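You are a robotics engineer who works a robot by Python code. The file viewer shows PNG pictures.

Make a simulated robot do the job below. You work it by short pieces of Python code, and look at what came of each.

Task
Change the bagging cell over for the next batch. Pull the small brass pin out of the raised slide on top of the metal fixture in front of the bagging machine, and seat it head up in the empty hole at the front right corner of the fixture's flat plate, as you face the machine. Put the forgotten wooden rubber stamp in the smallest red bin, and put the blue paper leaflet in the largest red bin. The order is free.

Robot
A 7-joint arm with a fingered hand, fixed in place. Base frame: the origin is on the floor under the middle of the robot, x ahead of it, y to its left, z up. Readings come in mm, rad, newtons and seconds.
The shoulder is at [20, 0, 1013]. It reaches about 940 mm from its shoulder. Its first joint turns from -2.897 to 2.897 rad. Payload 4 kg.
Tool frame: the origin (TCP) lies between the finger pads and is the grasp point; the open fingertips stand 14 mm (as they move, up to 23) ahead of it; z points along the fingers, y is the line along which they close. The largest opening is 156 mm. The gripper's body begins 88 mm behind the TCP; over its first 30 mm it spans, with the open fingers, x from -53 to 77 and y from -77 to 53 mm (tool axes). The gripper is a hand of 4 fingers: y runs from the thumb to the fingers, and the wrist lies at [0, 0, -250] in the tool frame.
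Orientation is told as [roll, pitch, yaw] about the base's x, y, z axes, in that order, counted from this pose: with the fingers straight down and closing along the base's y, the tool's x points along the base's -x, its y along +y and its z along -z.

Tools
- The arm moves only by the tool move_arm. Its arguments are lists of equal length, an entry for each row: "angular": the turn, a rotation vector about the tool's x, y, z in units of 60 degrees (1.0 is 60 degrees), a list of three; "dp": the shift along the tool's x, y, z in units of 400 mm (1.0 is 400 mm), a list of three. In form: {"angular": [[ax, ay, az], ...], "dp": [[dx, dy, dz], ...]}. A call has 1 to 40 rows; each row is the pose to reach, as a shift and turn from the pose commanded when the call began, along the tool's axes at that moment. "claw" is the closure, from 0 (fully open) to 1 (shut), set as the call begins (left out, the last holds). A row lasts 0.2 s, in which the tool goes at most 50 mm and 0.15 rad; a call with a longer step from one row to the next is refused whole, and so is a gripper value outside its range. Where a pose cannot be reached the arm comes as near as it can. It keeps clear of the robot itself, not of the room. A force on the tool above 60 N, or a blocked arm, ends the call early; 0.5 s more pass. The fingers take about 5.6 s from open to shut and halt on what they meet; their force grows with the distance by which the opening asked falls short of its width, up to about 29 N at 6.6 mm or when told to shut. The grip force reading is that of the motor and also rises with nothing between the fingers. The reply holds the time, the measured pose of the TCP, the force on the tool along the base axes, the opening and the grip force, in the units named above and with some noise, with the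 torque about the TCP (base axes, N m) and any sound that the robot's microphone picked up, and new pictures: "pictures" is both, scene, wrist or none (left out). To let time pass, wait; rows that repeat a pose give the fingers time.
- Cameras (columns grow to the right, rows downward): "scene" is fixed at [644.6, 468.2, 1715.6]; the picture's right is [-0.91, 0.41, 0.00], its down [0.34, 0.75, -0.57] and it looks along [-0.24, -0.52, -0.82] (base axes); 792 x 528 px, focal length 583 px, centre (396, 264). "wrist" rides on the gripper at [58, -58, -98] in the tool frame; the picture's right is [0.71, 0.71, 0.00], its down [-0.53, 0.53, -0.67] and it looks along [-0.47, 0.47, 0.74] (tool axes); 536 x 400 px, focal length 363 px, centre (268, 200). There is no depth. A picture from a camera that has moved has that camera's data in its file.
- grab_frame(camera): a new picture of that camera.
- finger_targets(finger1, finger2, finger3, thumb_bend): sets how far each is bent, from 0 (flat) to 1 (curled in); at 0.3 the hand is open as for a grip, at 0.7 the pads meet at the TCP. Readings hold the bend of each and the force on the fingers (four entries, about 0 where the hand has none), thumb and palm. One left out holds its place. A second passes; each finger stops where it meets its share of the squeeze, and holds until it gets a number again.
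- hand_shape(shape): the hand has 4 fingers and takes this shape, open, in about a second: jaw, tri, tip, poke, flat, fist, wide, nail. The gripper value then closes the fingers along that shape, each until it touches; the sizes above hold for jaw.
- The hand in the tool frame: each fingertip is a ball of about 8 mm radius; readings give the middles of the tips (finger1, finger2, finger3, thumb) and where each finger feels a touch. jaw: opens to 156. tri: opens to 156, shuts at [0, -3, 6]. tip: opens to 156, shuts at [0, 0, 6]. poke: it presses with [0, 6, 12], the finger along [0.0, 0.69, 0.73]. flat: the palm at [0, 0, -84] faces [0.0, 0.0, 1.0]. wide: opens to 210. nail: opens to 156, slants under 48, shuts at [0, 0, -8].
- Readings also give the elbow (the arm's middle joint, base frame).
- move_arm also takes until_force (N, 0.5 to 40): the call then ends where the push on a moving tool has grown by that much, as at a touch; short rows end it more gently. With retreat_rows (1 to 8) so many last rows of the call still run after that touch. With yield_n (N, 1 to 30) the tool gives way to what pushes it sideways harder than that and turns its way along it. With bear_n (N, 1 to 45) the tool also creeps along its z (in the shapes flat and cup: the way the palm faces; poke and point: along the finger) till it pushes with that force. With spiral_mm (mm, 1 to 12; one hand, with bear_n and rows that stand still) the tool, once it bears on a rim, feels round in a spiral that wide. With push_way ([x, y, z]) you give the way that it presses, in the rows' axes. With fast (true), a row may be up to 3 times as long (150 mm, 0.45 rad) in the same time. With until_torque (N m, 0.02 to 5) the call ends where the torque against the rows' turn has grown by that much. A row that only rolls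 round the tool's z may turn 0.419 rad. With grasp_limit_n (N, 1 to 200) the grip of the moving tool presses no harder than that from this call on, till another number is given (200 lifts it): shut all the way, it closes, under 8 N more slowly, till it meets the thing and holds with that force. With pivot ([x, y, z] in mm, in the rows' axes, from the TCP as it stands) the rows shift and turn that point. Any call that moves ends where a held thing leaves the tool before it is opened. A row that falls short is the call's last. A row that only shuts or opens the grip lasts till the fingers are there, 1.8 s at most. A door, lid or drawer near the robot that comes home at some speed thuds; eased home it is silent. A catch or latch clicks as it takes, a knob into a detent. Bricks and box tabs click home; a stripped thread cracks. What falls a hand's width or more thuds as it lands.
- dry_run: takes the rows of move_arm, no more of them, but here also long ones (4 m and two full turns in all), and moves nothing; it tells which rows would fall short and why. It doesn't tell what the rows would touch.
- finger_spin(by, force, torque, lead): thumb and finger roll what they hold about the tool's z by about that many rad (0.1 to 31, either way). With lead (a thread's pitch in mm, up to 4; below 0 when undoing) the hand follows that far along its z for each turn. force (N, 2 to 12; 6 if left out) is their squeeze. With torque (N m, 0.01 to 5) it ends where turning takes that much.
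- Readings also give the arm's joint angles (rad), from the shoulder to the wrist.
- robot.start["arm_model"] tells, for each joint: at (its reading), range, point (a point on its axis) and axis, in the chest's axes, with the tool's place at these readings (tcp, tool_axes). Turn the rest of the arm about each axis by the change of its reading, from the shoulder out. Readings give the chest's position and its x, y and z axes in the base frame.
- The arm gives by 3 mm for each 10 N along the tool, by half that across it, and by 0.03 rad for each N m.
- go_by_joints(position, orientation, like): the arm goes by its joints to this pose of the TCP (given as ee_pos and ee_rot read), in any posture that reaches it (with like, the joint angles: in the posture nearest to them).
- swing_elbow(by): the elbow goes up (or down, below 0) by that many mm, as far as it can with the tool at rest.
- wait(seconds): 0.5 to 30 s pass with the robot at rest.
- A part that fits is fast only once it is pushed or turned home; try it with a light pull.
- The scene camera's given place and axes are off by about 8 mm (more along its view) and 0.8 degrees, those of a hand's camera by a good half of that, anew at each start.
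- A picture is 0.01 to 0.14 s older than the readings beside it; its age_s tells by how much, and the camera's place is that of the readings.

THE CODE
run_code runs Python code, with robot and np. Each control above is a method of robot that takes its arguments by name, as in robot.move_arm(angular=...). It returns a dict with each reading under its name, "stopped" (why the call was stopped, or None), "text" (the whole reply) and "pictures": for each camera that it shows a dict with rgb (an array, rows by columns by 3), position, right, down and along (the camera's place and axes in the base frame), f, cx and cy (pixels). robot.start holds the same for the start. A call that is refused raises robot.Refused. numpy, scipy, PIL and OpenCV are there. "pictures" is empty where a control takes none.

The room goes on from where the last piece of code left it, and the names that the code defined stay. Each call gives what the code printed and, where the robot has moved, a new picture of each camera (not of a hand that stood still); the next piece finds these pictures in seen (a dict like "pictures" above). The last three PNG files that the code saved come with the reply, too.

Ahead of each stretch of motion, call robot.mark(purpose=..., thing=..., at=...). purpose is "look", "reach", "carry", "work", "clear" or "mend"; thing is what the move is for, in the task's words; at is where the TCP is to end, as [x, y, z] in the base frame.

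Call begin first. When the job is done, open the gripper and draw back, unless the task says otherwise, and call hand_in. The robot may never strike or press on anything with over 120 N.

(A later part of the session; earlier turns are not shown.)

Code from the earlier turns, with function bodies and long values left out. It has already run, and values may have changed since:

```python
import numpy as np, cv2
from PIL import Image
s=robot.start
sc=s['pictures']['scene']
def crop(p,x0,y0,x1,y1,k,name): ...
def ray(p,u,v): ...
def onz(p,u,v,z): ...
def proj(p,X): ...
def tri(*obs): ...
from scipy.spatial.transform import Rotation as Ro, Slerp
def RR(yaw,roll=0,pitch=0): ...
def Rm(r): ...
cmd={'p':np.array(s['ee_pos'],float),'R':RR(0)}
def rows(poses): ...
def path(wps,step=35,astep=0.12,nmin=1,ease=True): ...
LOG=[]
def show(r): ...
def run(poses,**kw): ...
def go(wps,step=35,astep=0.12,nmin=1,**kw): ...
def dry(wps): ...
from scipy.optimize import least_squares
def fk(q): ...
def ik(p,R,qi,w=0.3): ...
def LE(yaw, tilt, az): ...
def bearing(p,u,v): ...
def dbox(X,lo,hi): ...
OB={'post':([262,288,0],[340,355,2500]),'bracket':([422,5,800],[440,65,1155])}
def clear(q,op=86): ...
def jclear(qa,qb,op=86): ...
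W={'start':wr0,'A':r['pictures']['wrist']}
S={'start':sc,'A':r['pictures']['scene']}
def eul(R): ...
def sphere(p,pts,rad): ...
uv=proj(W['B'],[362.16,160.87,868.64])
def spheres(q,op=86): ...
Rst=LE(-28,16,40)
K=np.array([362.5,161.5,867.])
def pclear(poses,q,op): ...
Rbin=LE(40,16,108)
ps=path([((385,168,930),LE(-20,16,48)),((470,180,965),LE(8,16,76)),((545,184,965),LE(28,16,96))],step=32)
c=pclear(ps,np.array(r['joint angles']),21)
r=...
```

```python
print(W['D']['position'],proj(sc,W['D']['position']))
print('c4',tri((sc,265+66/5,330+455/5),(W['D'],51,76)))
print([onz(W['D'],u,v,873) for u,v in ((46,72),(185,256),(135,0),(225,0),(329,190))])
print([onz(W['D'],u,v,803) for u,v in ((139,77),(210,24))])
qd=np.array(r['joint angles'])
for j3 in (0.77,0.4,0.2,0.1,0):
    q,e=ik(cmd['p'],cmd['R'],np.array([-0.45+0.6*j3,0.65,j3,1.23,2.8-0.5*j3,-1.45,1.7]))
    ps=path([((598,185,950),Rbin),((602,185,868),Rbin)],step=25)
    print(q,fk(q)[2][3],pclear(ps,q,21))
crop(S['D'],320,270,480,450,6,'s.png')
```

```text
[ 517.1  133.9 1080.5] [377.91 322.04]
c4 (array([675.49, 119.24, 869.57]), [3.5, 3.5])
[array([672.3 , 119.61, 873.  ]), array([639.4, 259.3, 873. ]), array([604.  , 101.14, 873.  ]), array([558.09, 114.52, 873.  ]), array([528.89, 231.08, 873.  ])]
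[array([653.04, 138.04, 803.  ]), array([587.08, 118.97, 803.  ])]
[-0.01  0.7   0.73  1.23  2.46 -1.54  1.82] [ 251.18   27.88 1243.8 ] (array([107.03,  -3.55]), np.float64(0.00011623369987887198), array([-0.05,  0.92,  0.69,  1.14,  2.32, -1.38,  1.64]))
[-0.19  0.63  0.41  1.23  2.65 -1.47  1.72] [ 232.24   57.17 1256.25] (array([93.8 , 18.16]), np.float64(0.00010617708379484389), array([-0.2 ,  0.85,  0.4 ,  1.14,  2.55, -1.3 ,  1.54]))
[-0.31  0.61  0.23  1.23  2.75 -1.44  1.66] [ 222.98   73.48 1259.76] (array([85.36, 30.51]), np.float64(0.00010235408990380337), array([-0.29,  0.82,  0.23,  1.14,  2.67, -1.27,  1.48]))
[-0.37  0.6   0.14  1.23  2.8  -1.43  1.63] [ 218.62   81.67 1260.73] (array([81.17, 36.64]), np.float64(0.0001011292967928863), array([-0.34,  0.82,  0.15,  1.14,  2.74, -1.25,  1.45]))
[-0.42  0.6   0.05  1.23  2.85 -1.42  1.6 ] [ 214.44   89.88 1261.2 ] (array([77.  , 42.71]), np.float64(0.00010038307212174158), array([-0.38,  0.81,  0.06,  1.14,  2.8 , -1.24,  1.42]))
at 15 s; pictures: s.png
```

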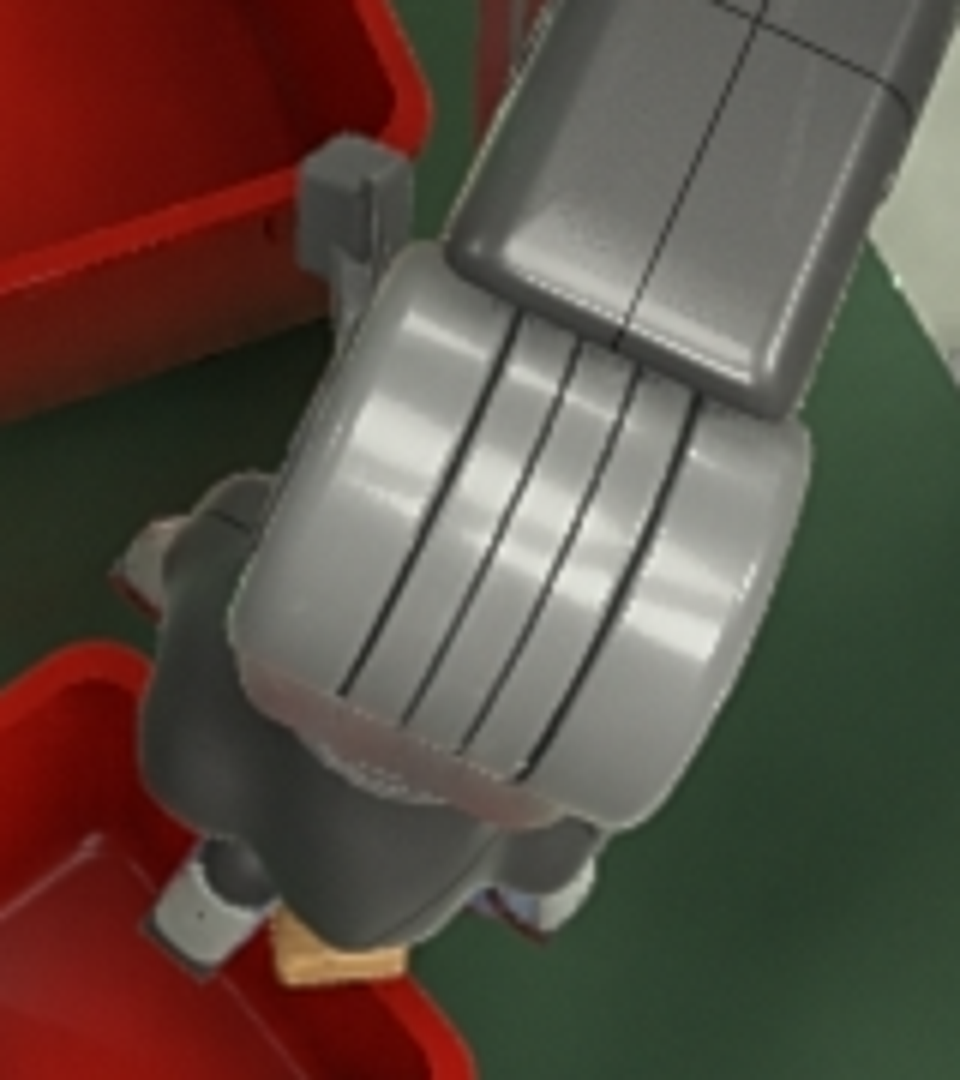

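```python
WT=dict(position=np.array([58.5,-58.,-98.]),right=np.array([.7071,.7071,0]),down=np.array([-.526,.526,-.668]),along=np.array([-.4725,.4725,.744]),f=363.1,cx=268,cy=200)
for uv_ in ((352,248),(392,338),(382,275),(422,368),(421,312),(432,383)):
    o,d=ray(WT,*uv_);print(o+d*(8-o[0])/d[0])
for t in r['fingertips']:print(proj(WT,t))
for t in LOG[0]['fingertips']:print(proj(WT,t))
ax=np.array([-.25,.968,0]);ay=np.array([.968,.25,0]);BC=np.array([602,177,873.])
for d in ([1,0,0],[-1,0,0],[0,1,0],[0,-1,0]):
    for rr,z in ((42,-8),(60,-32)):
        X=np.array([604,173,868])+Rbin@(np.array(d)*rr+[0,0,z])-BC;print(d,np.array([X@ax,X@ay,X[2]]))
```

```text
[  8.    36.16 -10.51]
[  8.    49.1  -40.56]
[  8.    54.93 -12.79]
[  8.    65.32 -45.2 ]
[  8.    81.85 -17.34]
[  8.    69.63 -48.82]
[305.87 144.72]
[303.33 208.28]
[229.   206.44]
[227.2  144.78]
[363.35 101.48]
[338.58 232.43]
[194.98 230.94]
[170.12 103.86]
[1, 0, 0] [-19.65 -37.13   7.03]
[1, 0, 0] [-20.54 -53.79  31.96]
[-1, 0, 0] [15.31 38.73 -1.65]
[-1, 0, 0] [29.4  54.58 19.57]
[0, 1, 0] [ 34.22 -17.2   -8.04]
[0, 1, 0] [ 56.41 -25.32  10.43]
[0, -1, 0] [-38.56  18.8   13.42]
[0, -1, 0] [-47.55  26.1   41.09]
at 15 s; pictures: none, as the robot has not moved
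```

```python
robot.mark(purpose='carry',thing='wooden rubber stamp',at=[604,177,868])
r=robot.swing_elbow(by=16);show(r)
ps=path([((600,180,948),Rbin),((604,177,882),Rbin)],step=25)
c=pclear(ps,np.array(r['joint angles']),21);print(c)
if c[0].min()>15:
    r=run(ps,pictures='both');W['E']=r['pictures']['wrist']
    if not r['stopped']:
        r=go([((604,177,865),Rbin)],step=3,until_force=2.5,pictures='both')
```

```text
{'t': 15.6, 'stopped': None, 'ee_pos': [545.7, 183.5, 965.3], 'ee_rot': [-0.262, 0.103, 0.476], 'wrist_force': [-0.4, 0.1, -0.3], 'moment': [0.0, 0.01, -0.03], 'grip_width': 26.7, 'gripper_force': 11.8, 'finger forces': [10.6, 11.4, 10.6, 0.0, 11.3, 0.0], 'fingertips': [[19.4, -0.8, 5.8], [-0.7, 20.8, 5.8], [-20.8, -0.3, 6.1], [0.3, -19.4, 6.3]], 'joint angles': [-0.126, 0.651, 0.531, 1.227, 2.578, -1.492, 1.756], 'elbow': [237.5, 47.7, 1253.9]}
(array([99.18,  7.68]), np.float64(9.33493874241022e-05), array([-0.12,  0.85,  0.51,  1.13,  2.47, -1.34,  1.55]))
at 16 s; pictures: scene, wrist
```

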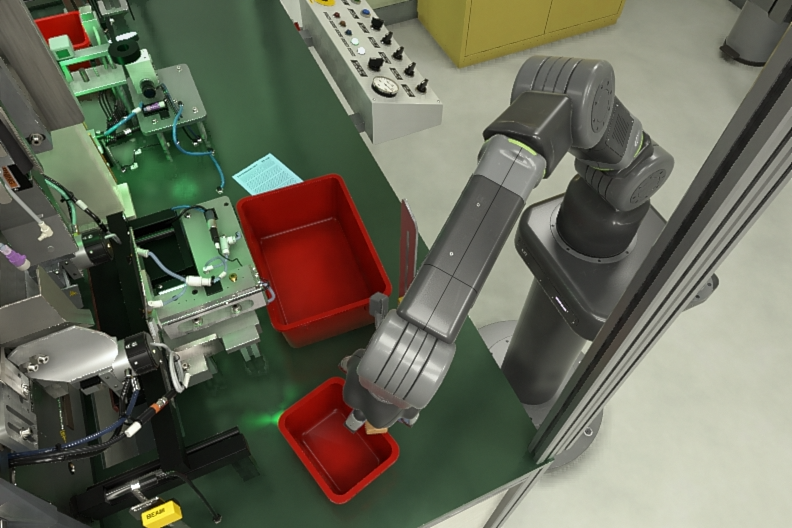

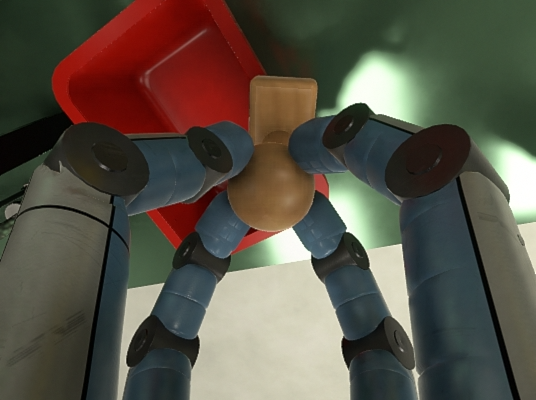

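```python
def spheres(q,op=86):
    t,R,P,A=fk(q);S=[];
    for a in np.linspace(0,360,25): S.append((*(P[5]-A[4]*a),42 if a<220 else 52))
    S.append((*P[5],58));S.append((*P[3],60))
    for z,r in ((-200,45),(-140,55),(-105,55)): S.append((*(t+R@[0,0,z]),r))
    S.append((*(t+R@[66,-66,-110]),25))
    for d in ([1,0,0],[-1,0,0],[0,1,0],[0,-1,0]):
        for rr,z in ((op,6),(min(op+16,83),-11),(min(35+op*0.72,70),-42),(45,-80)): S.append((*(t+R@(np.array(d)*rr+[0,0,z])),10))
    return np.array(S)
Rbin=LE(40,19,108)
ps=path([((600,182,948),Rbin),((603,181,882),Rbin)],step=25)
c=pclear(ps,np.array(r['joint angles']),21);print(c)
if c[0].min()>15:
    r=run(ps,pictures='both');W['E']=r['pictures']['wrist']
    if not r['stopped']:
        r=go([((603,181,865),Rbin)],step=3,until_force=2.5,pictures='both')
```

```text
(array([109.94,  15.15]), np.float64(0.0001014207035199041), array([-0.16,  0.86,  0.49,  1.13,  2.43, -1.36,  1.59]))
{'t': 17.9, 'stopped': None, 'ee_pos': [603.4, 182.2, 880.8], 'ee_rot': [-0.31, 0.121, 0.675], 'wrist_force': [0.6, 0.3, -0.1], 'moment': [0.0, 0.03, 0.01], 'grip_width': 26.7, 'gripper_force': 12.3, 'finger forces': [10.7, 11.5, 10.9, 0.0, 11.3, 0.1], 'fingertips': [[19.4, -0.8, 5.8], [-0.7, 20.8, 5.8], [-20.8, -0.3, 6.1], [0.3, -19.4, 6.3]], 'joint angles': [-0.161, 0.857, 0.497, 1.126, 2.426, -1.365, 1.593], 'elbow': [283.8, 60.8, 1203.6]}
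t: 20.0
ee_pos: [602.8, 181.7, 869.0]
ee_rot: [-0.308, 0.121, 0.675]
wrist_force: [-0.4, -0.1, 0.7]
moment: [0.01, 0.01, 0.01]
grip_width: 26.5
gripper_force: 12.1
shape: jaw
bend: [0.64, 0.64, 0.64, 0.63]
finger forces: [10.9, 11.9, 11.5, 0.0, 11.6, 0.1]
fingertips: [[19.4, -0.8, 5.8], [0.2, 20.6, 4.1], [-19.4, -1.2, 6.3], [0.4, -20.2, 6.3]]
touch: [[14.7, 0.1, 5.8], [-0.4, 15.2, 5.4], [-15.0, -0.6, 4.5], [0.1, -15.3, 5.5]]
joint angles: [-0.159, 0.871, 0.494, 1.138, 2.421, -1.342, 1.606]
elbow: [283.0, 60.0, 1198.9]
joints allow a turn about the tool's z of: [1.571, -4.712]
chest position: [-0.3, 0.5, 1012.4]
chest axes: [[1.0, 0.0, 0.0], [0.0, 1.0, 0.0], [0.0, 0.0, 1.0]]
stopped in row 8: the force on the tool changed by as much as was asked; the commanded pose now lies on the row's line, as far along as the tool got
at 20 s; pictures: scene, wrist
```

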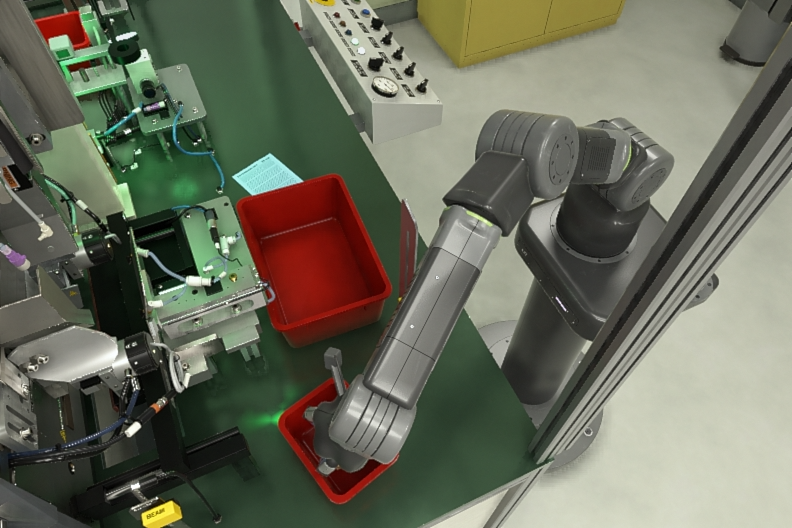

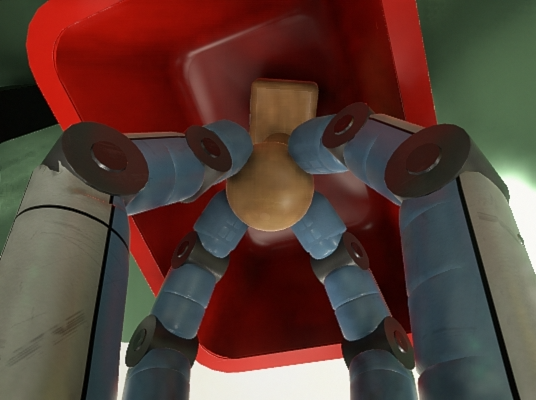

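```python
for z in (950,1050,1150): print(onz(sc,189,385,z),onz(sc,113,247,z),onz(sc,82,122,z))
OB['machine']=([725,40,800],[1000,400,1300])
cmd['R']=Rbin
p0=cmd['p'].copy()
ps=path([(p0+[0,3,50],Rbin),((600,170,1020),LE(15,19,135)),((612,80,1095),LE(-20,19,170)),((622,-40,1085),LE(-50,16,175))],step=36)
c=pclear(ps,np.array(r['joint angles']),31);print(c,len(ps))
print(robot.dry_run(**rows(ps))['text'])
robot.mark(purpose='clear',thing='wooden rubber stamp',at=(p0+[0,3,50]).tolist())
r=run([(p0,Rbin)],claw=0.71,pictures='wrist')
q=np.array(r['joint angles'])
for p,R in ps:
    q,e=ik(p,R,q);print(p.round(),clear(q,31).round(),q)
```

```text
[771.59  47.96 950.  ] [ 829.67 -243.08  950.  ] [ 835.75 -576.89  950.  ]
[ 755.01  102.85 1050.  ] [ 805.5  -150.17 1050.  ] [ 810.79 -440.38 1050.  ]
[ 738.42  157.74 1150.  ] [ 781.33  -57.27 1150.  ] [ 785.82 -303.87 1150.  ]
(array([117.41,  15.21,  64.58]), np.float64(9.516061451434417e-05), array([ 0.41,  0.47,  0.53,  1.16,  2.86, -1.3 ,  2.52])) 18
every row is in reach
fingertips at the last pose, as now bent (base frame): [[612.0, -25.0, 1076.0], [638.0, -28.0, 1084.0], [636.0, -57.0, 1083.0], [609.0, -54.0, 1076.0]]
{'t': 21.6, 'stopped': None, 'ee_pos': [601.8, 181.7, 868.1], 'ee_rot': [-0.31, 0.121, 0.675], 'wrist_force': [0.1, 1.2, -1.0], 'moment': [-0.01, 0.0, -0.03], 'grip_width': 45.4, 'gripper_force': 0.0, 'finger forces': [0.1, 0.0, 0.0, 0.0, 0.0, 0.1], 'fingertips': [[30.6, 0.5, 5.7], [0.2, 30.2, 5.6], [-31.1, 0.4, 6.1], [0.1, -30.5, 6.6]], 'joint angles': [-0.161, 0.869, 0.494, 1.141, 2.421, -1.34, 1.607], 'elbow': [281.1, 61.7, 1198.2]}
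[603. 183. 881.] [120.  15.  72.] [-0.16  0.86  0.5   1.12  2.43 -1.37  1.59]
[603. 184. 908.] [118.  24.  72.] [-0.17  0.84  0.51  1.08  2.44 -1.42  1.57]
[603. 184. 943.] [117.  38.  72.] [-0.17  0.8   0.51  1.05  2.45 -1.47  1.57]
[602. 181. 970.] [120.  55.  71.] [-0.15  0.74  0.51  1.08  2.48 -1.45  1.66]
[601. 178. 989.] [119.  70.  71.] [-0.14  0.68  0.51  1.11  2.5  -1.43  1.75]
[ 600.  174. 1006.] [119.  78.  71.] [-0.12  0.63  0.5   1.14  2.52 -1.4   1.85]
[ 600.  169. 1023.] [122.  66.  70.] [-0.11  0.59  0.49  1.15  2.55 -1.39  1.94]
[ 601.  160. 1041.] [131.  55.  70.] [-0.08  0.55  0.49  1.16  2.59 -1.37  2.  ]
[ 603.  146. 1059.] [143.  45.  69.] [-0.03  0.51  0.49  1.18  2.64 -1.34  2.06]
[ 605.  130. 1074.] [158.  38.  68.] [ 0.01  0.47  0.48  1.19  2.69 -1.31  2.11]
[ 608.  112. 1086.] [175.  34.  67.] [ 0.06  0.43  0.47  1.2   2.74 -1.29  2.16]
[ 611.   92. 1094.] [193.  32.  65.] [ 0.11  0.41  0.46  1.21  2.79 -1.27  2.2 ]
[ 613.   70. 1095.] [211.  30.  65.] [ 0.14  0.41  0.44  1.21  2.83 -1.26  2.26]
[ 615.   46. 1095.] [230.  30.  66.] [ 0.19  0.41  0.43  1.21  2.86 -1.27  2.32]
[ 617.   20. 1093.] [250.  33.  74.] [ 0.27  0.42  0.48  1.2   2.86 -1.27  2.39]
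[ 620.   -8. 1090.] [270.  41.  69.] [ 0.35  0.44  0.52  1.18  2.86 -1.28  2.45]
[ 621.  -30. 1087.] [284.  51.  70.] [ 0.39  0.46  0.53  1.16  2.86 -1.29  2.5 ]
[ 622.  -40. 1085.] [291.  57.  74.] [ 0.41  0.47  0.53  1.16  2.86 -1.3   2.52]
at 22 s; pictures: scene, wrist
```

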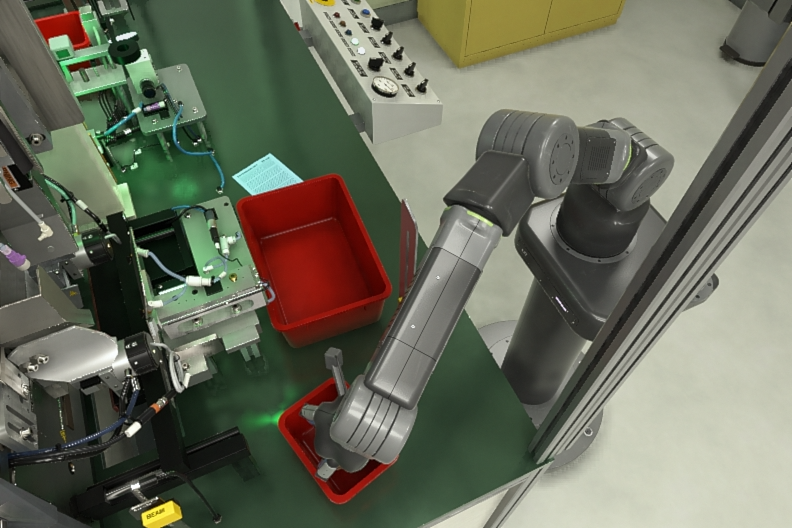

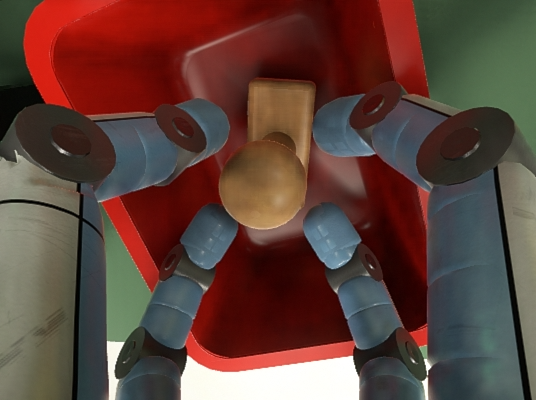

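```python
r=go([(p0+[0,4,70],Rbin)],step=30)
robot.mark(purpose='reach',thing='small brass pin',at=[666,-90,970])
ps=path([((604,170,1025),LE(15,18,135)),((620,80,1100),LE(-15,17,168)),((626,-40,1085),LE(-52,14,175))],step=38,astep=0.135)
c=pclear(ps,np.array(r['joint angles']),31);print(c,len(ps))
if c[0].min()>28 and c[1]<1:
    r=run(ps,pictures='both');W['P1']=r['pictures']['wrist'];S['P1']=r['pictures']['scene']
```

```text
{'t': 23.0, 'stopped': None, 'ee_pos': [603.6, 184.5, 939.3], 'ee_rot': [-0.308, 0.121, 0.675], 'wrist_force': [-0.9, -0.1, 0.9], 'moment': [0.05, 0.0, 0.01], 'grip_width': 45.8, 'gripper_force': 0.0, 'finger forces': [0.0, 0.0, 0.0, 0.0, 0.1, 0.0], 'fingertips': [[30.6, 0.5, 5.7], [0.7, 30.6, 5.9], [-31.1, 0.4, 6.1], [0.1, -30.5, 6.6]], 'joint angles': [-0.173, 0.82, 0.518, 1.026, 2.443, -1.485, 1.541], 'elbow': [275.7, 64.2, 1211.0]}
(array([116.5 ,  40.36,  54.11]), np.float64(8.313472018881685e-05), array([ 0.37,  0.52,  0.5 ,  1.08,  2.86, -1.36,  2.55])) 15
{'t': 26.6, 'stopped': None, 'ee_pos': [626.3, -40.2, 1085.3], 'ee_rot': [0.181, -0.161, -0.92], 'wrist_force': [0.2, -0.3, 0.0], 'moment': [0.02, 0.02, 0.01], 'grip_width': 45.8, 'gripper_force': 0.0, 'finger forces': [0.1, 0.1, 0.1, 0.1, 0.0, 0.0], 'fingertips': [[30.6, 0.5, 5.7], [0.7, 30.6, 5.9], [-31.1, 0.4, 6.1], [0.1, -30.5, 6.6]], 'joint angles': [0.501, 0.569, 0.747, 1.072, 2.712, -1.391, 2.62], 'elbow': [204.0, -75.8, 1272.3]}
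at 27 s; pictures: scene, wrist
```

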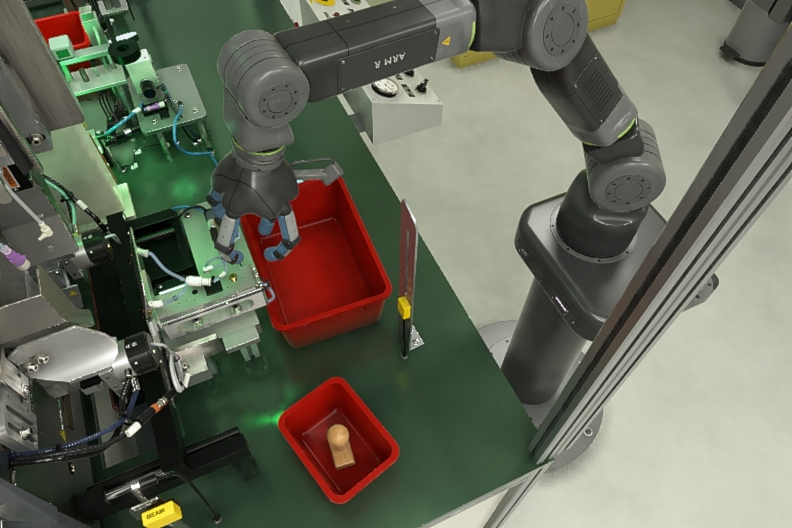

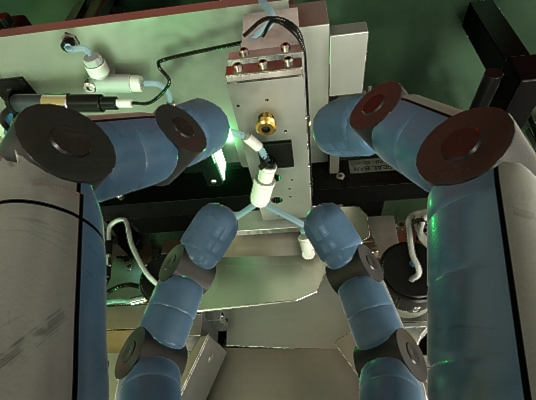

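```python
def avg(cam,n=6):
    fs=[robot.grab_frame(camera=cam)['pictures'][cam] for _ in range(n)]
    p=dict(fs[-1]);p['rgb']=np.mean([f['rgb'] for f in fs],0).round().astype(np.uint8)
    for k in ('position','right','down','along'): p[k]=np.mean([f[k] for f in fs],0)
    return p
crop(W['P1'],200,0,340,220,6,'w.png')
crop(S['P1'],190,240,280,320,12,'s.png')
print(tri((sc,233.3,277),(W['P1'],266,129)))
print('valve hole',tri((sc,237.5,234.5),(W['P1'],70,42)))
```

```text
(array([ 662.95,  -47.2 , 1021.63]), [2.8, 2.8])
valve hole (array([ 635.67, -162.87,  965.21]), [6.4, 6.4])
at 27 s; pictures: w.png, s.png
```

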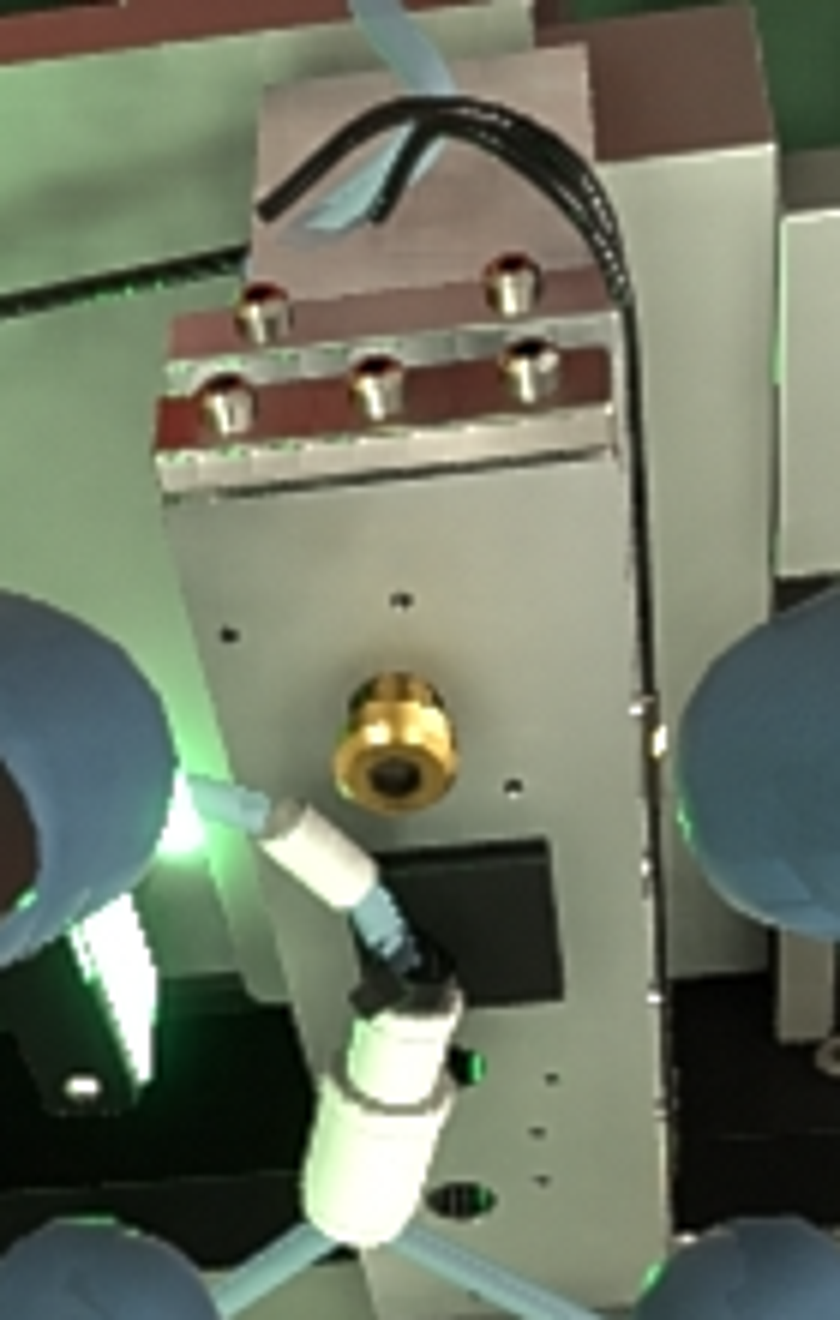

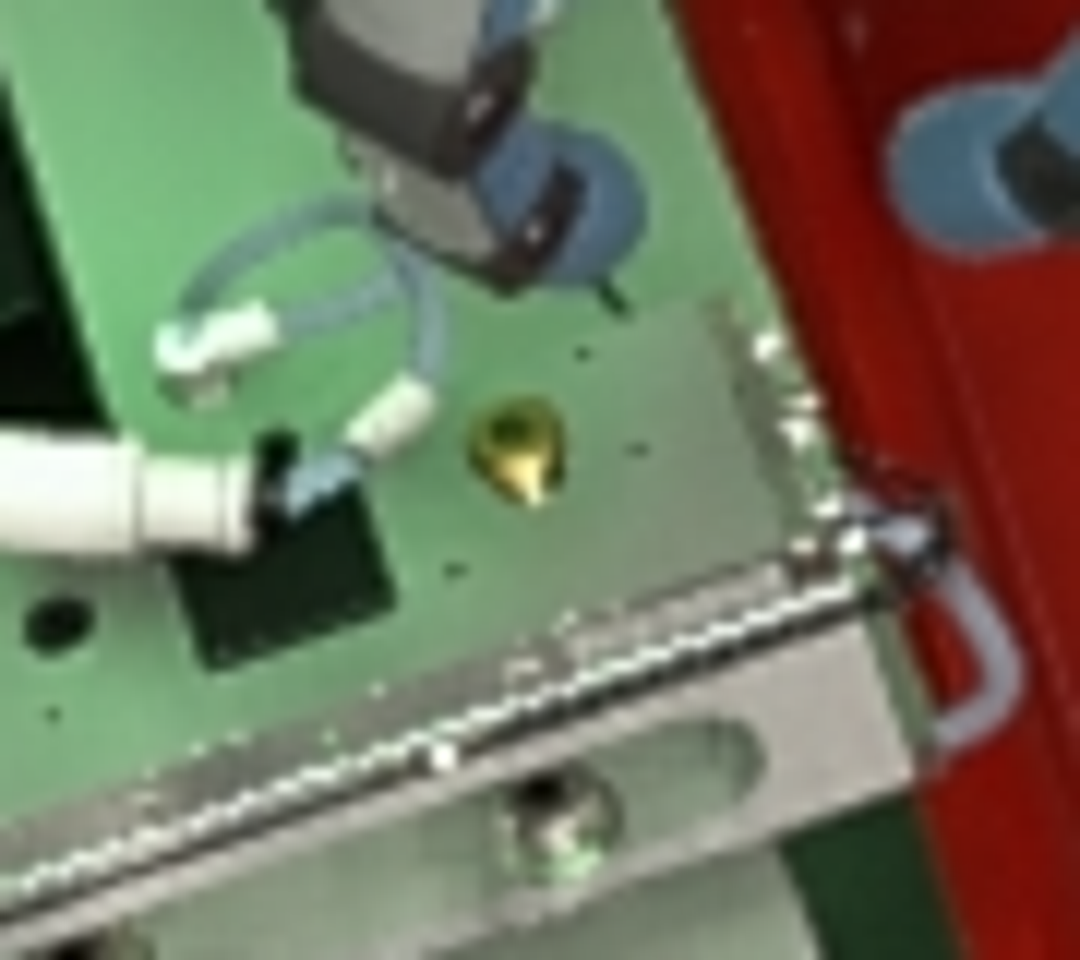

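```python
W['P1']=avg('wrist');S['P1']=avg('scene')
def mosaic(items,name,h=14,k=10,cols=5):
    tiles=[]
    for p,u,v,lab in items:
        M=np.array([[1/k,0,u-h+0.5/k-0.5],[0,1/k,v-h+0.5/k-0.5]])
        t=cv2.warpAffine(p['rgb'],M,(2*h*k,2*h*k),flags=cv2.INTER_CUBIC|cv2.WARP_INVERSE_MAP)
        cv2.drawMarker(t,(h*k,h*k),(255,0,255),cv2.MARKER_CROSS,14,1);cv2.putText(t,lab,(3,14),0,0.5,(255,255,0),1);tiles.append(t)
    while len(tiles)%cols: tiles.append(np.zeros_like(tiles[0]))
    Image.fromarray(np.vstack([np.hstack(tiles[i:i+cols]) for i in range(0,len(tiles),cols)])).save(name)
def dark(p,u,v,h=3):
    g=p['rgb'].astype(float).mean(2)
    for _ in range(2):
        i,j=int(v),int(u);w=g[i-h:i+h+1,j-h:j+h+1];bg=np.median(np.r_[w[0],w[-1],w[:,0],w[:,-1]]);w=np.clip(bg-w-0.12*(bg-w.min()),0,None)
        Y,X=np.mgrid[i-h:i+h+1,j-h:j+h+1];u,v=(w*(X+.5)).sum()/w.sum(),(w*(Y+.5)).sum()/w.sum()
    return (u,v)
P1=W['P1'];s1=S['P1']
OBS={
'knob':{'sc':(440.6,361.6),'start':(143.6,35),'A':(282.7,133.8)},
'grom':{'sc':(404.2,356.2),'start':(101,6),'A':(224,109),'C':(132,174)},
'grom2':{'sc':(217.5,520),'start':(71,203),'A':(239,323)},
'scr1':{'A':(190.5,69.3),'B':(136,31)},
'scr2':{'A':(213.8,77.3),'B':(171.4,41.4),'sc':(415.4,341.6)},
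'foot':{'A':(226.3,67.3),'B':(188.3,23.3),'sc':(424.4,343.6)},
'h1':{'P1':dark(P1,266.8,100),'sc':dark(s1,243.2,277.4,2)},
'h2':{'P1':dark(P1,238.2,105.8),'sc':dark(s1,238.5,269.4,2)},
'h3':{'P1':dark(P1,285.5,131.2),'sc':dark(s1,228,287.5,2)},
'sq2':{'P1':(293.8,166.3),'sc':(207.7,296)},
'pintop':{'P1':(265.7,129.2),'sc':(232.6,276)},
}
def cam(k): return s1 if k=='sc' else W[k]
mosaic([((sc if (k=='sc' and n=='knob') else cam(k)),*o[k],n+' '+k) for n,o in OBS.items() for k in o],'m.png',h=10,k=10,cols=6)
crop(P1,170,80,370,280,6,'w.png')
crop(P1,0,0,260,140,5,'w2.png')
```

```text
at 27 s; pictures: m.png, w.png, w2.png
```

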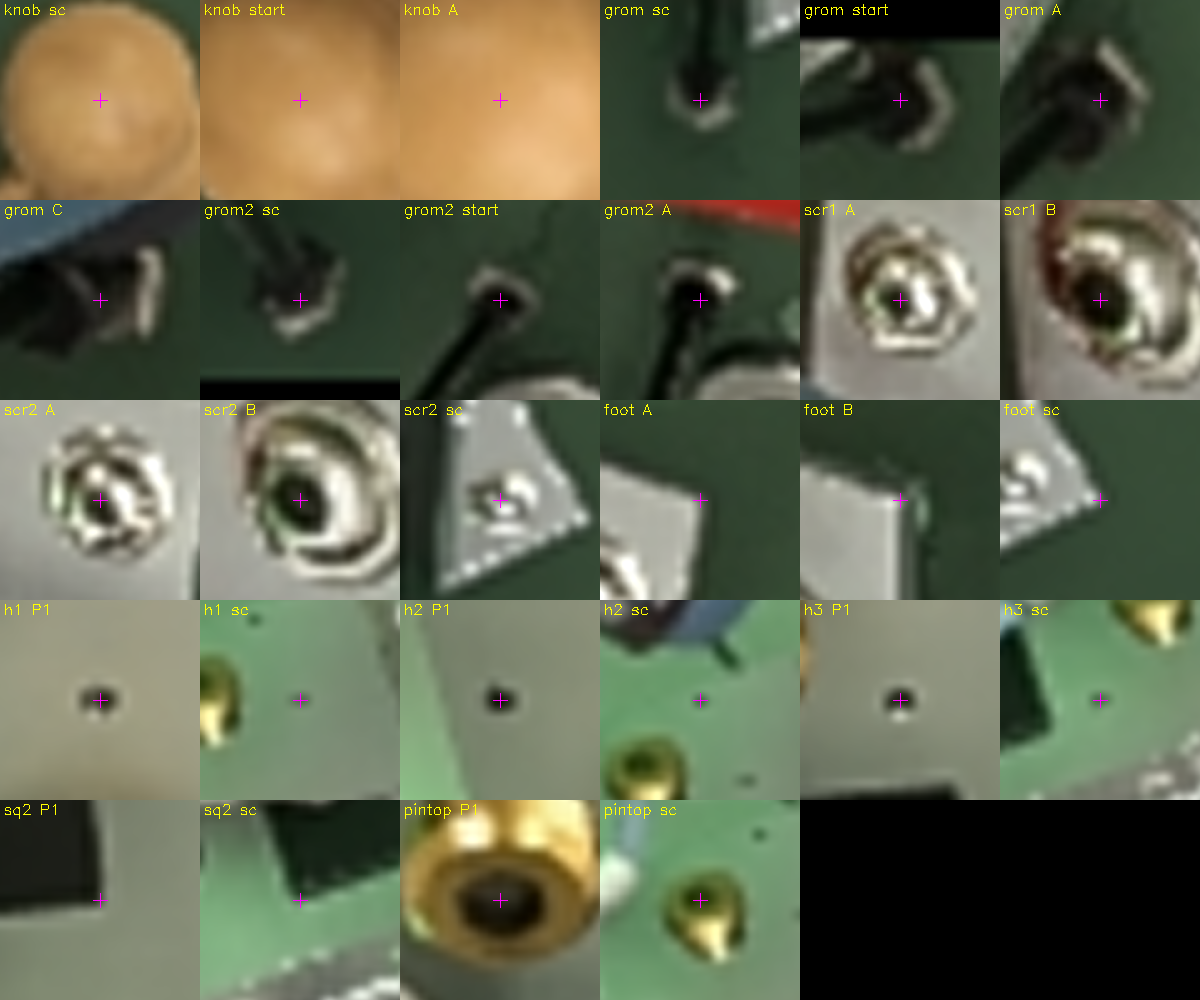

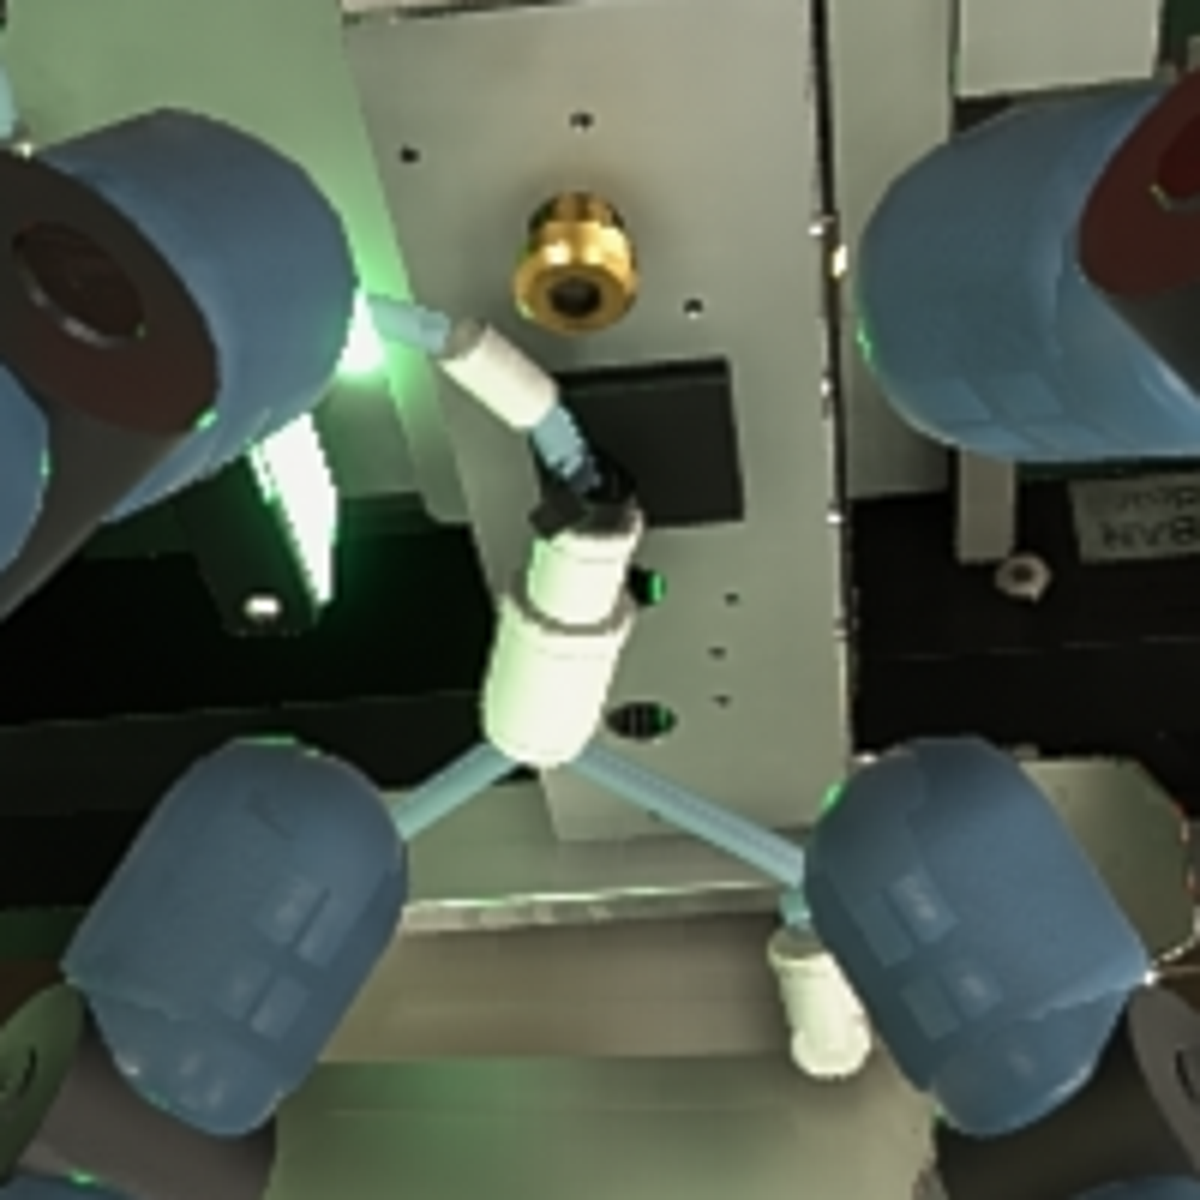

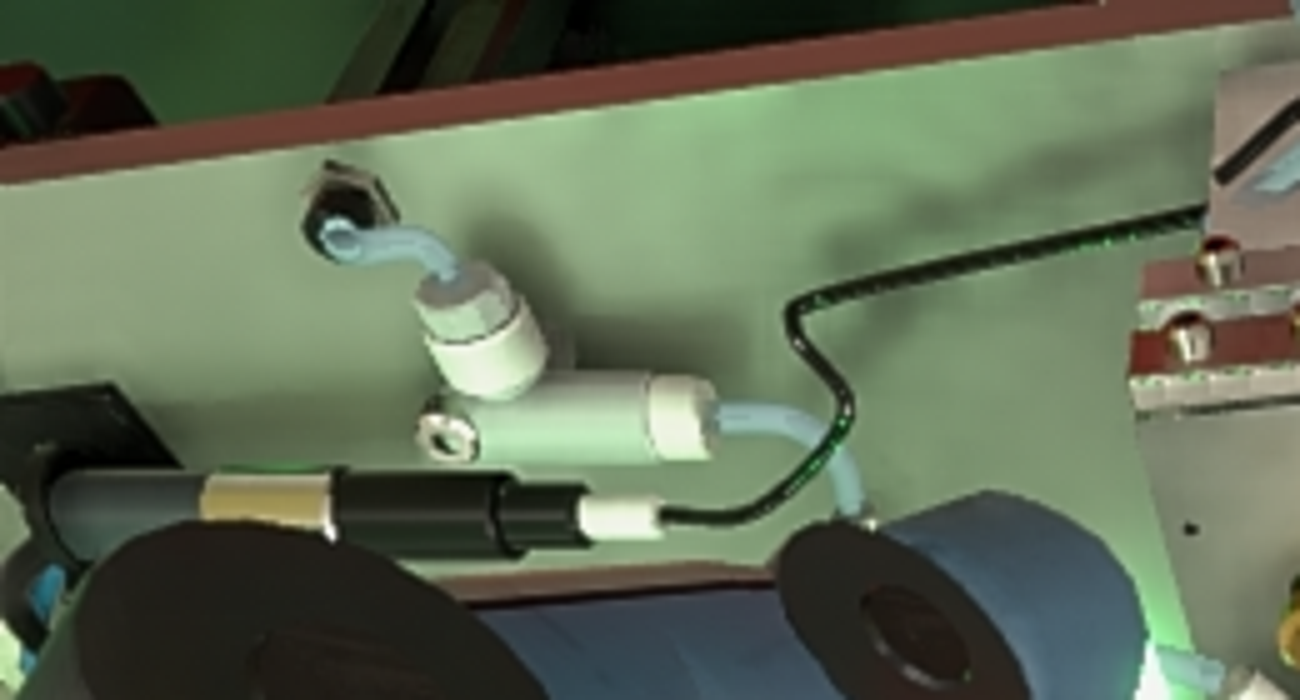

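```python
OBS['sq2']['P1']=(294.0,166.8);OBS['pintop']={'P1':(265.8,129.4),'sc':(232.7,276.0)}
OBS['fit_a']={'P1':(170+463/6,80+338/6),'sc':(190+420/12,240+388/12)}
OBS['fit_b']={'P1':(170+540/6,80+410/6),'sc':(190+362/12,240+442/12)}
OBS['y_a']={'P1':(170+592/6,80+505/6),'sc':(190+255/12,240+502/12)}
OBS['y_b']={'P1':(170+537/6,80+735/6),'sc':(120+398/6,180+603/6)}
OBS['nut']={'P1':(352/5,205/5),'sc':(120+708/6,180+328/6)}
OBS['vscrew']={'P1':(448/5,438/5),'sc':(120+621/6,180+337/6)}
OBS['cab']={'P1':(795/5,310/5),'sc':(120+703/6,180+472/6)}
SIG={n:0.4 for n in OBS};SIG.update(grom=1,grom2=1,fit_a=1.5,fit_b=1.5,y_a=2,y_b=3,nut=1.5,vscrew=1.5,cab=1.5,knob=0.7)
FT=[((-31.1,0.4,6.1),[(290,740),(340,762),(390,805),(407,860),(405,905)]),((0.7,30.6,5.9),[(920,740),(865,762),(825,810),(805,865),(808,905)]),((0.1,-30.5,6.6),[(280,162),(330,215),(355,280),(350,330),(310,385)]),((30.6,0.5,5.7),[(935,155),(885,205),(858,280),(865,345),(905,410)])]
# nominal wrist camera in tool frame from readings
cs=[];Ms=[]
for rr in [s]+LOG:
    if 'wrist' in rr['pictures']:
        p=rr['pictures']['wrist'];R=Rm(rr);cs.append(R.T@(p['position']-rr['ee_pos']));Ms.append(R.T@np.c_[p['right'],p['down'],p['along']])
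print(np.mean(cs,0),np.std(cs,0));M=Ro.from_matrix(Ms).mean().as_matrix()
WT=dict(position=np.mean(cs,0),right=M[:,0],down=M[:,1],along=M[:,2],f=363.1,cx=268,cy=200)
def corr(p,e):
    M=np.c_[p['right'],p['down'],p['along']];q=dict(p);q['position']=p['position']+M@e[:3];M=M@Ro.from_rotvec(e[3:]/1000).as_matrix()
    q['right'],q['down'],q['along']=M.T;return q
PL=[['h1','h2','h3']]
def BA(verbose=True):
    global ES,EW,PTS,CAM
    names=list(OBS);views=sorted({k for o in OBS.values() for k in o}-{'sc'})
    X0=np.array([tri(*[(cam(k),*uv) for k,uv in OBS[n].items()])[0] for n in names])
    def cams(x):
        C={'sc':corr(sc,x[:6])}
        for i,k in enumerate(views): C[k]=corr(W[k],x[6:12]+x[15+6*i:21+6*i])
        return C
    nv=15+6*len(views)
    def f(x):
        C=cams(x);X=x[nv:].reshape(-1,3);res=[]
        for n,P in zip(names,X):
            for k,uv in OBS[n].items(): res+=list((proj(C[k],P)-uv)/SIG.get(n,0.4))
        wt=corr(WT,x[6:12])
        for t,pp in FT:
            t=np.array(t);t=t+np.r_[t[:2]/np.linalg.norm(t[:2])*x[12],x[13]]
            for u,v in pp:
                o,d=ray(wt,170+u/6,80+v/6);res.append((np.linalg.norm(np.cross(t-o,d))-8-x[14])/0.6)
        for pl in PL:
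            zs=np.array([X[names.index(n),2] for n in pl]);res+=list((zs-zs.mean())/0.1)
        res+=list(x[:6]/[5,5,8,9,9,9])+list(x[6:12]/[3,3,4,5,5,5])+list(x[12:15]/1.0)+list((x[15:nv].reshape(-1,6)/[.3,.3,.3,1.2,1.2,1.2]).ravel())
        return np.array(res)
    o=least_squares(f,np.r_[np.zeros(nv),X0.ravel()],loss='soft_l1',f_scale=2)
    ES,EW=o.x[:6],o.x[6:12];PTS=dict(zip(names,o.x[nv:].reshape(-1,3)));CAM=cams(o.x)
    sd=np.sqrt(np.diag(np.linalg.inv(o.jac.T@o.jac)))
    print('cost',o.cost,'ES',ES,'EW',EW,sd[6:12],o.x[12:15])
    if verbose:
        for i,n in enumerate(names): print(n,PTS[n],sd[nv+3*i:nv+3*i+3],[round(float(np.linalg.norm(proj(CAM[k],PTS[n])-uv)),1) for k,uv in OBS[n].items()])
BA()
for z in (960,965,970,975): print(onz(CAM['sc'],*dark(sc,226.2,204.3,4),z))
```

```text
[ 58.91 -58.37 -98.51] [0.68 0.54 0.87]
cost 12.859335295086774 ES [-0.58  0.79  2.7  -7.49  2.4  -2.51] EW [-0.06 -1.48  0.76 -1.21 -8.52 -1.51] [0.55 0.79 2.17 3.06 3.97 3.16] [ 0.69 -0.24  0.62]
knob [412.95 135.9  863.77] [1.98 0.88 2.96] [0.3, 0.5, 0.2]
grom [449.37  78.51 801.98] [2.26 1.43 3.68] [1.1, 0.9, 0.2, 1.1]
grom2 [805.28 202.42 804.56] [2.98 2.17 3.41] [0.2, 0.4, 0.4]
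scr1 [420.32  41.04 810.51] [1.95 1.55 3.08] [0.0, 0.0]
scr2 [420.1   61.92 807.77] [1.97 1.33 3.13] [0.3, 0.2, 0.2]
foot [407.46  70.22 805.4 ] [1.93 1.29 3.31] [0.2, 0.0, 0.3]
h1 [ 652.5   -45.25 1006.21] [2.2  0.67 2.27] [0.0, 0.1]
h2 [ 654.51  -61.33 1006.21] [2.24 0.77 2.27] [0.1, 0.3]
h3 [ 676.82  -37.42 1006.2 ] [2.36 0.68 2.27] [0.1, 0.1]
sq2 [ 706.91  -34.49 1008.9 ] [2.48 0.75 2.16] [0.3, 0.6]
pintop [ 665.18  -47.58 1015.05] [2.33 0.68 2.23] [0.0, 0.1]
fit_a [ 673.21  -59.61 1011.28] [3.13 1.23 3.15] [0.3, 0.8]
fit_b [ 681.54  -53.31 1013.76] [3.12 1.18 3.  ] [0.3, 0.7]
y_a [ 695.39  -49.85 1014.77] [3.61 1.45 3.37] [0.2, 0.4]
y_b [ 726.09  -60.14 1022.25] [4.9  2.27 4.15] [0.4, 0.9]
nut [ 636.77 -164.88  953.1 ] [3.55 4.17 6.11] [0.6, 1.9]
vscrew [ 659.19 -160.11  969.54] [3.52 3.41 4.8 ] [0.3, 0.7]
cab [ 650.82 -111.93  963.8 ] [3.32 2.39 4.82] [0.5, 1.2]
[ 636.83 -233.97  960.  ]
[ 636.88 -229.31  965.  ]
[ 636.93 -224.65  970.  ]
[ 636.98 -220.    975.  ]
at 27 s; pictures: none, as the robot has not moved
```

```python
C=CAM
print('cable',tri((C['sc'],181,388),(C['P1'],416,272)),tri((C['sc'],172,355),(C['P1'],411,225)),tri((C['sc'],185,380),(C['P1'],417,215)))
print('tube end L',tri((C['sc'],155,304),(C['P1'],307,246)))
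# right-hand tube: cross the scene ray with the wrist line of sight along the tube
for suv in ((175,276),(165,268),(155,258)):
    print(suv,[ (onz(C['sc'],*suv,z).round(),proj(C['P1'],onz(C['sc'],*suv,z)).round()) for z in (1010,1025,1040)])
Rp=LE(-40,11,140);PIN=PTS['pintop'].copy()
g=PIN+[0,0,-0.8]-Rp[:,2]*6
dry([(g+[0,0,28],Rp),(g,Rp),(g+[0,0,40],Rp),((635,-140,1055),Rp),((637,-240,1010),Rp),((637,-240,970),Rp)])
q=np.array(r['joint angles'])
for p in (g,g+[0,0,40],np.array([637,-240,1010.])):
    q,e=ik(p,Rp,q);print(q,e,clear(q,20))
print([g+Rp@np.array(t) for t in ([-115,0,-10],[115,0,-10],[-80,0,-40])])
crop(P1,246,100,286,145,24,'w.png')
```

```text
cable (array([ 781.43,   72.72, 1036.16]), [29.2, 29.2]) (array([ 768.84,   47.12, 1024.01]), [0.8, 0.8]) (array([ 772.19,   65.38, 1004.12]), [11.7, 11.7])
tube end L (array([ 771.6 ,  -30.84, 1034.75]), [0.9, 0.9])
(175, 276) [(array([ 741.,  -85., 1010.]), array([229., 203.])), (array([ 739.,  -74., 1025.]), array([243., 217.])), (array([ 737.,  -62., 1040.]), array([259., 234.]))]
(165, 268) [(array([ 751., -105., 1010.]), array([206., 212.])), (array([ 749.,  -93., 1025.]), array([219., 226.])), (array([ 747.,  -81., 1040.]), array([234., 242.]))]
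(155, 258) [(array([ 761., -129., 1010.]), array([180., 220.])), (array([ 758., -116., 1025.]), array([192., 234.])), (array([ 756., -104., 1040.]), array([206., 250.]))]
every row is in reach
fingertips at the last pose, as now bent (base frame): [[615.0, -222.0, 958.0], [658.0, -218.0, 964.0], [662.0, -261.0, 970.0], [618.0, -265.0, 964.0]]
[ 0.33  0.79  0.67  0.86  2.54 -1.48  2.44] 0.0005393643132331246 [290.94  75.05  46.16]
[ 0.27  0.82  0.66  0.69  2.53 -1.6   2.39] 0.0004032061936164583 [279.08  79.78  46.16]
[ 0.63  0.83  0.66  0.82  2.57 -1.44  2.11] 0.00037490556854560873 [367.37 170.01 220.62]
[array([ 749.32, -118.18, 1051.9 ]), array([ 576.37,   26.94, 1008.01]), array([ 718.62,  -92.42, 1074.67])]
at 27 s; pictures: scene, wrist, w.png
```

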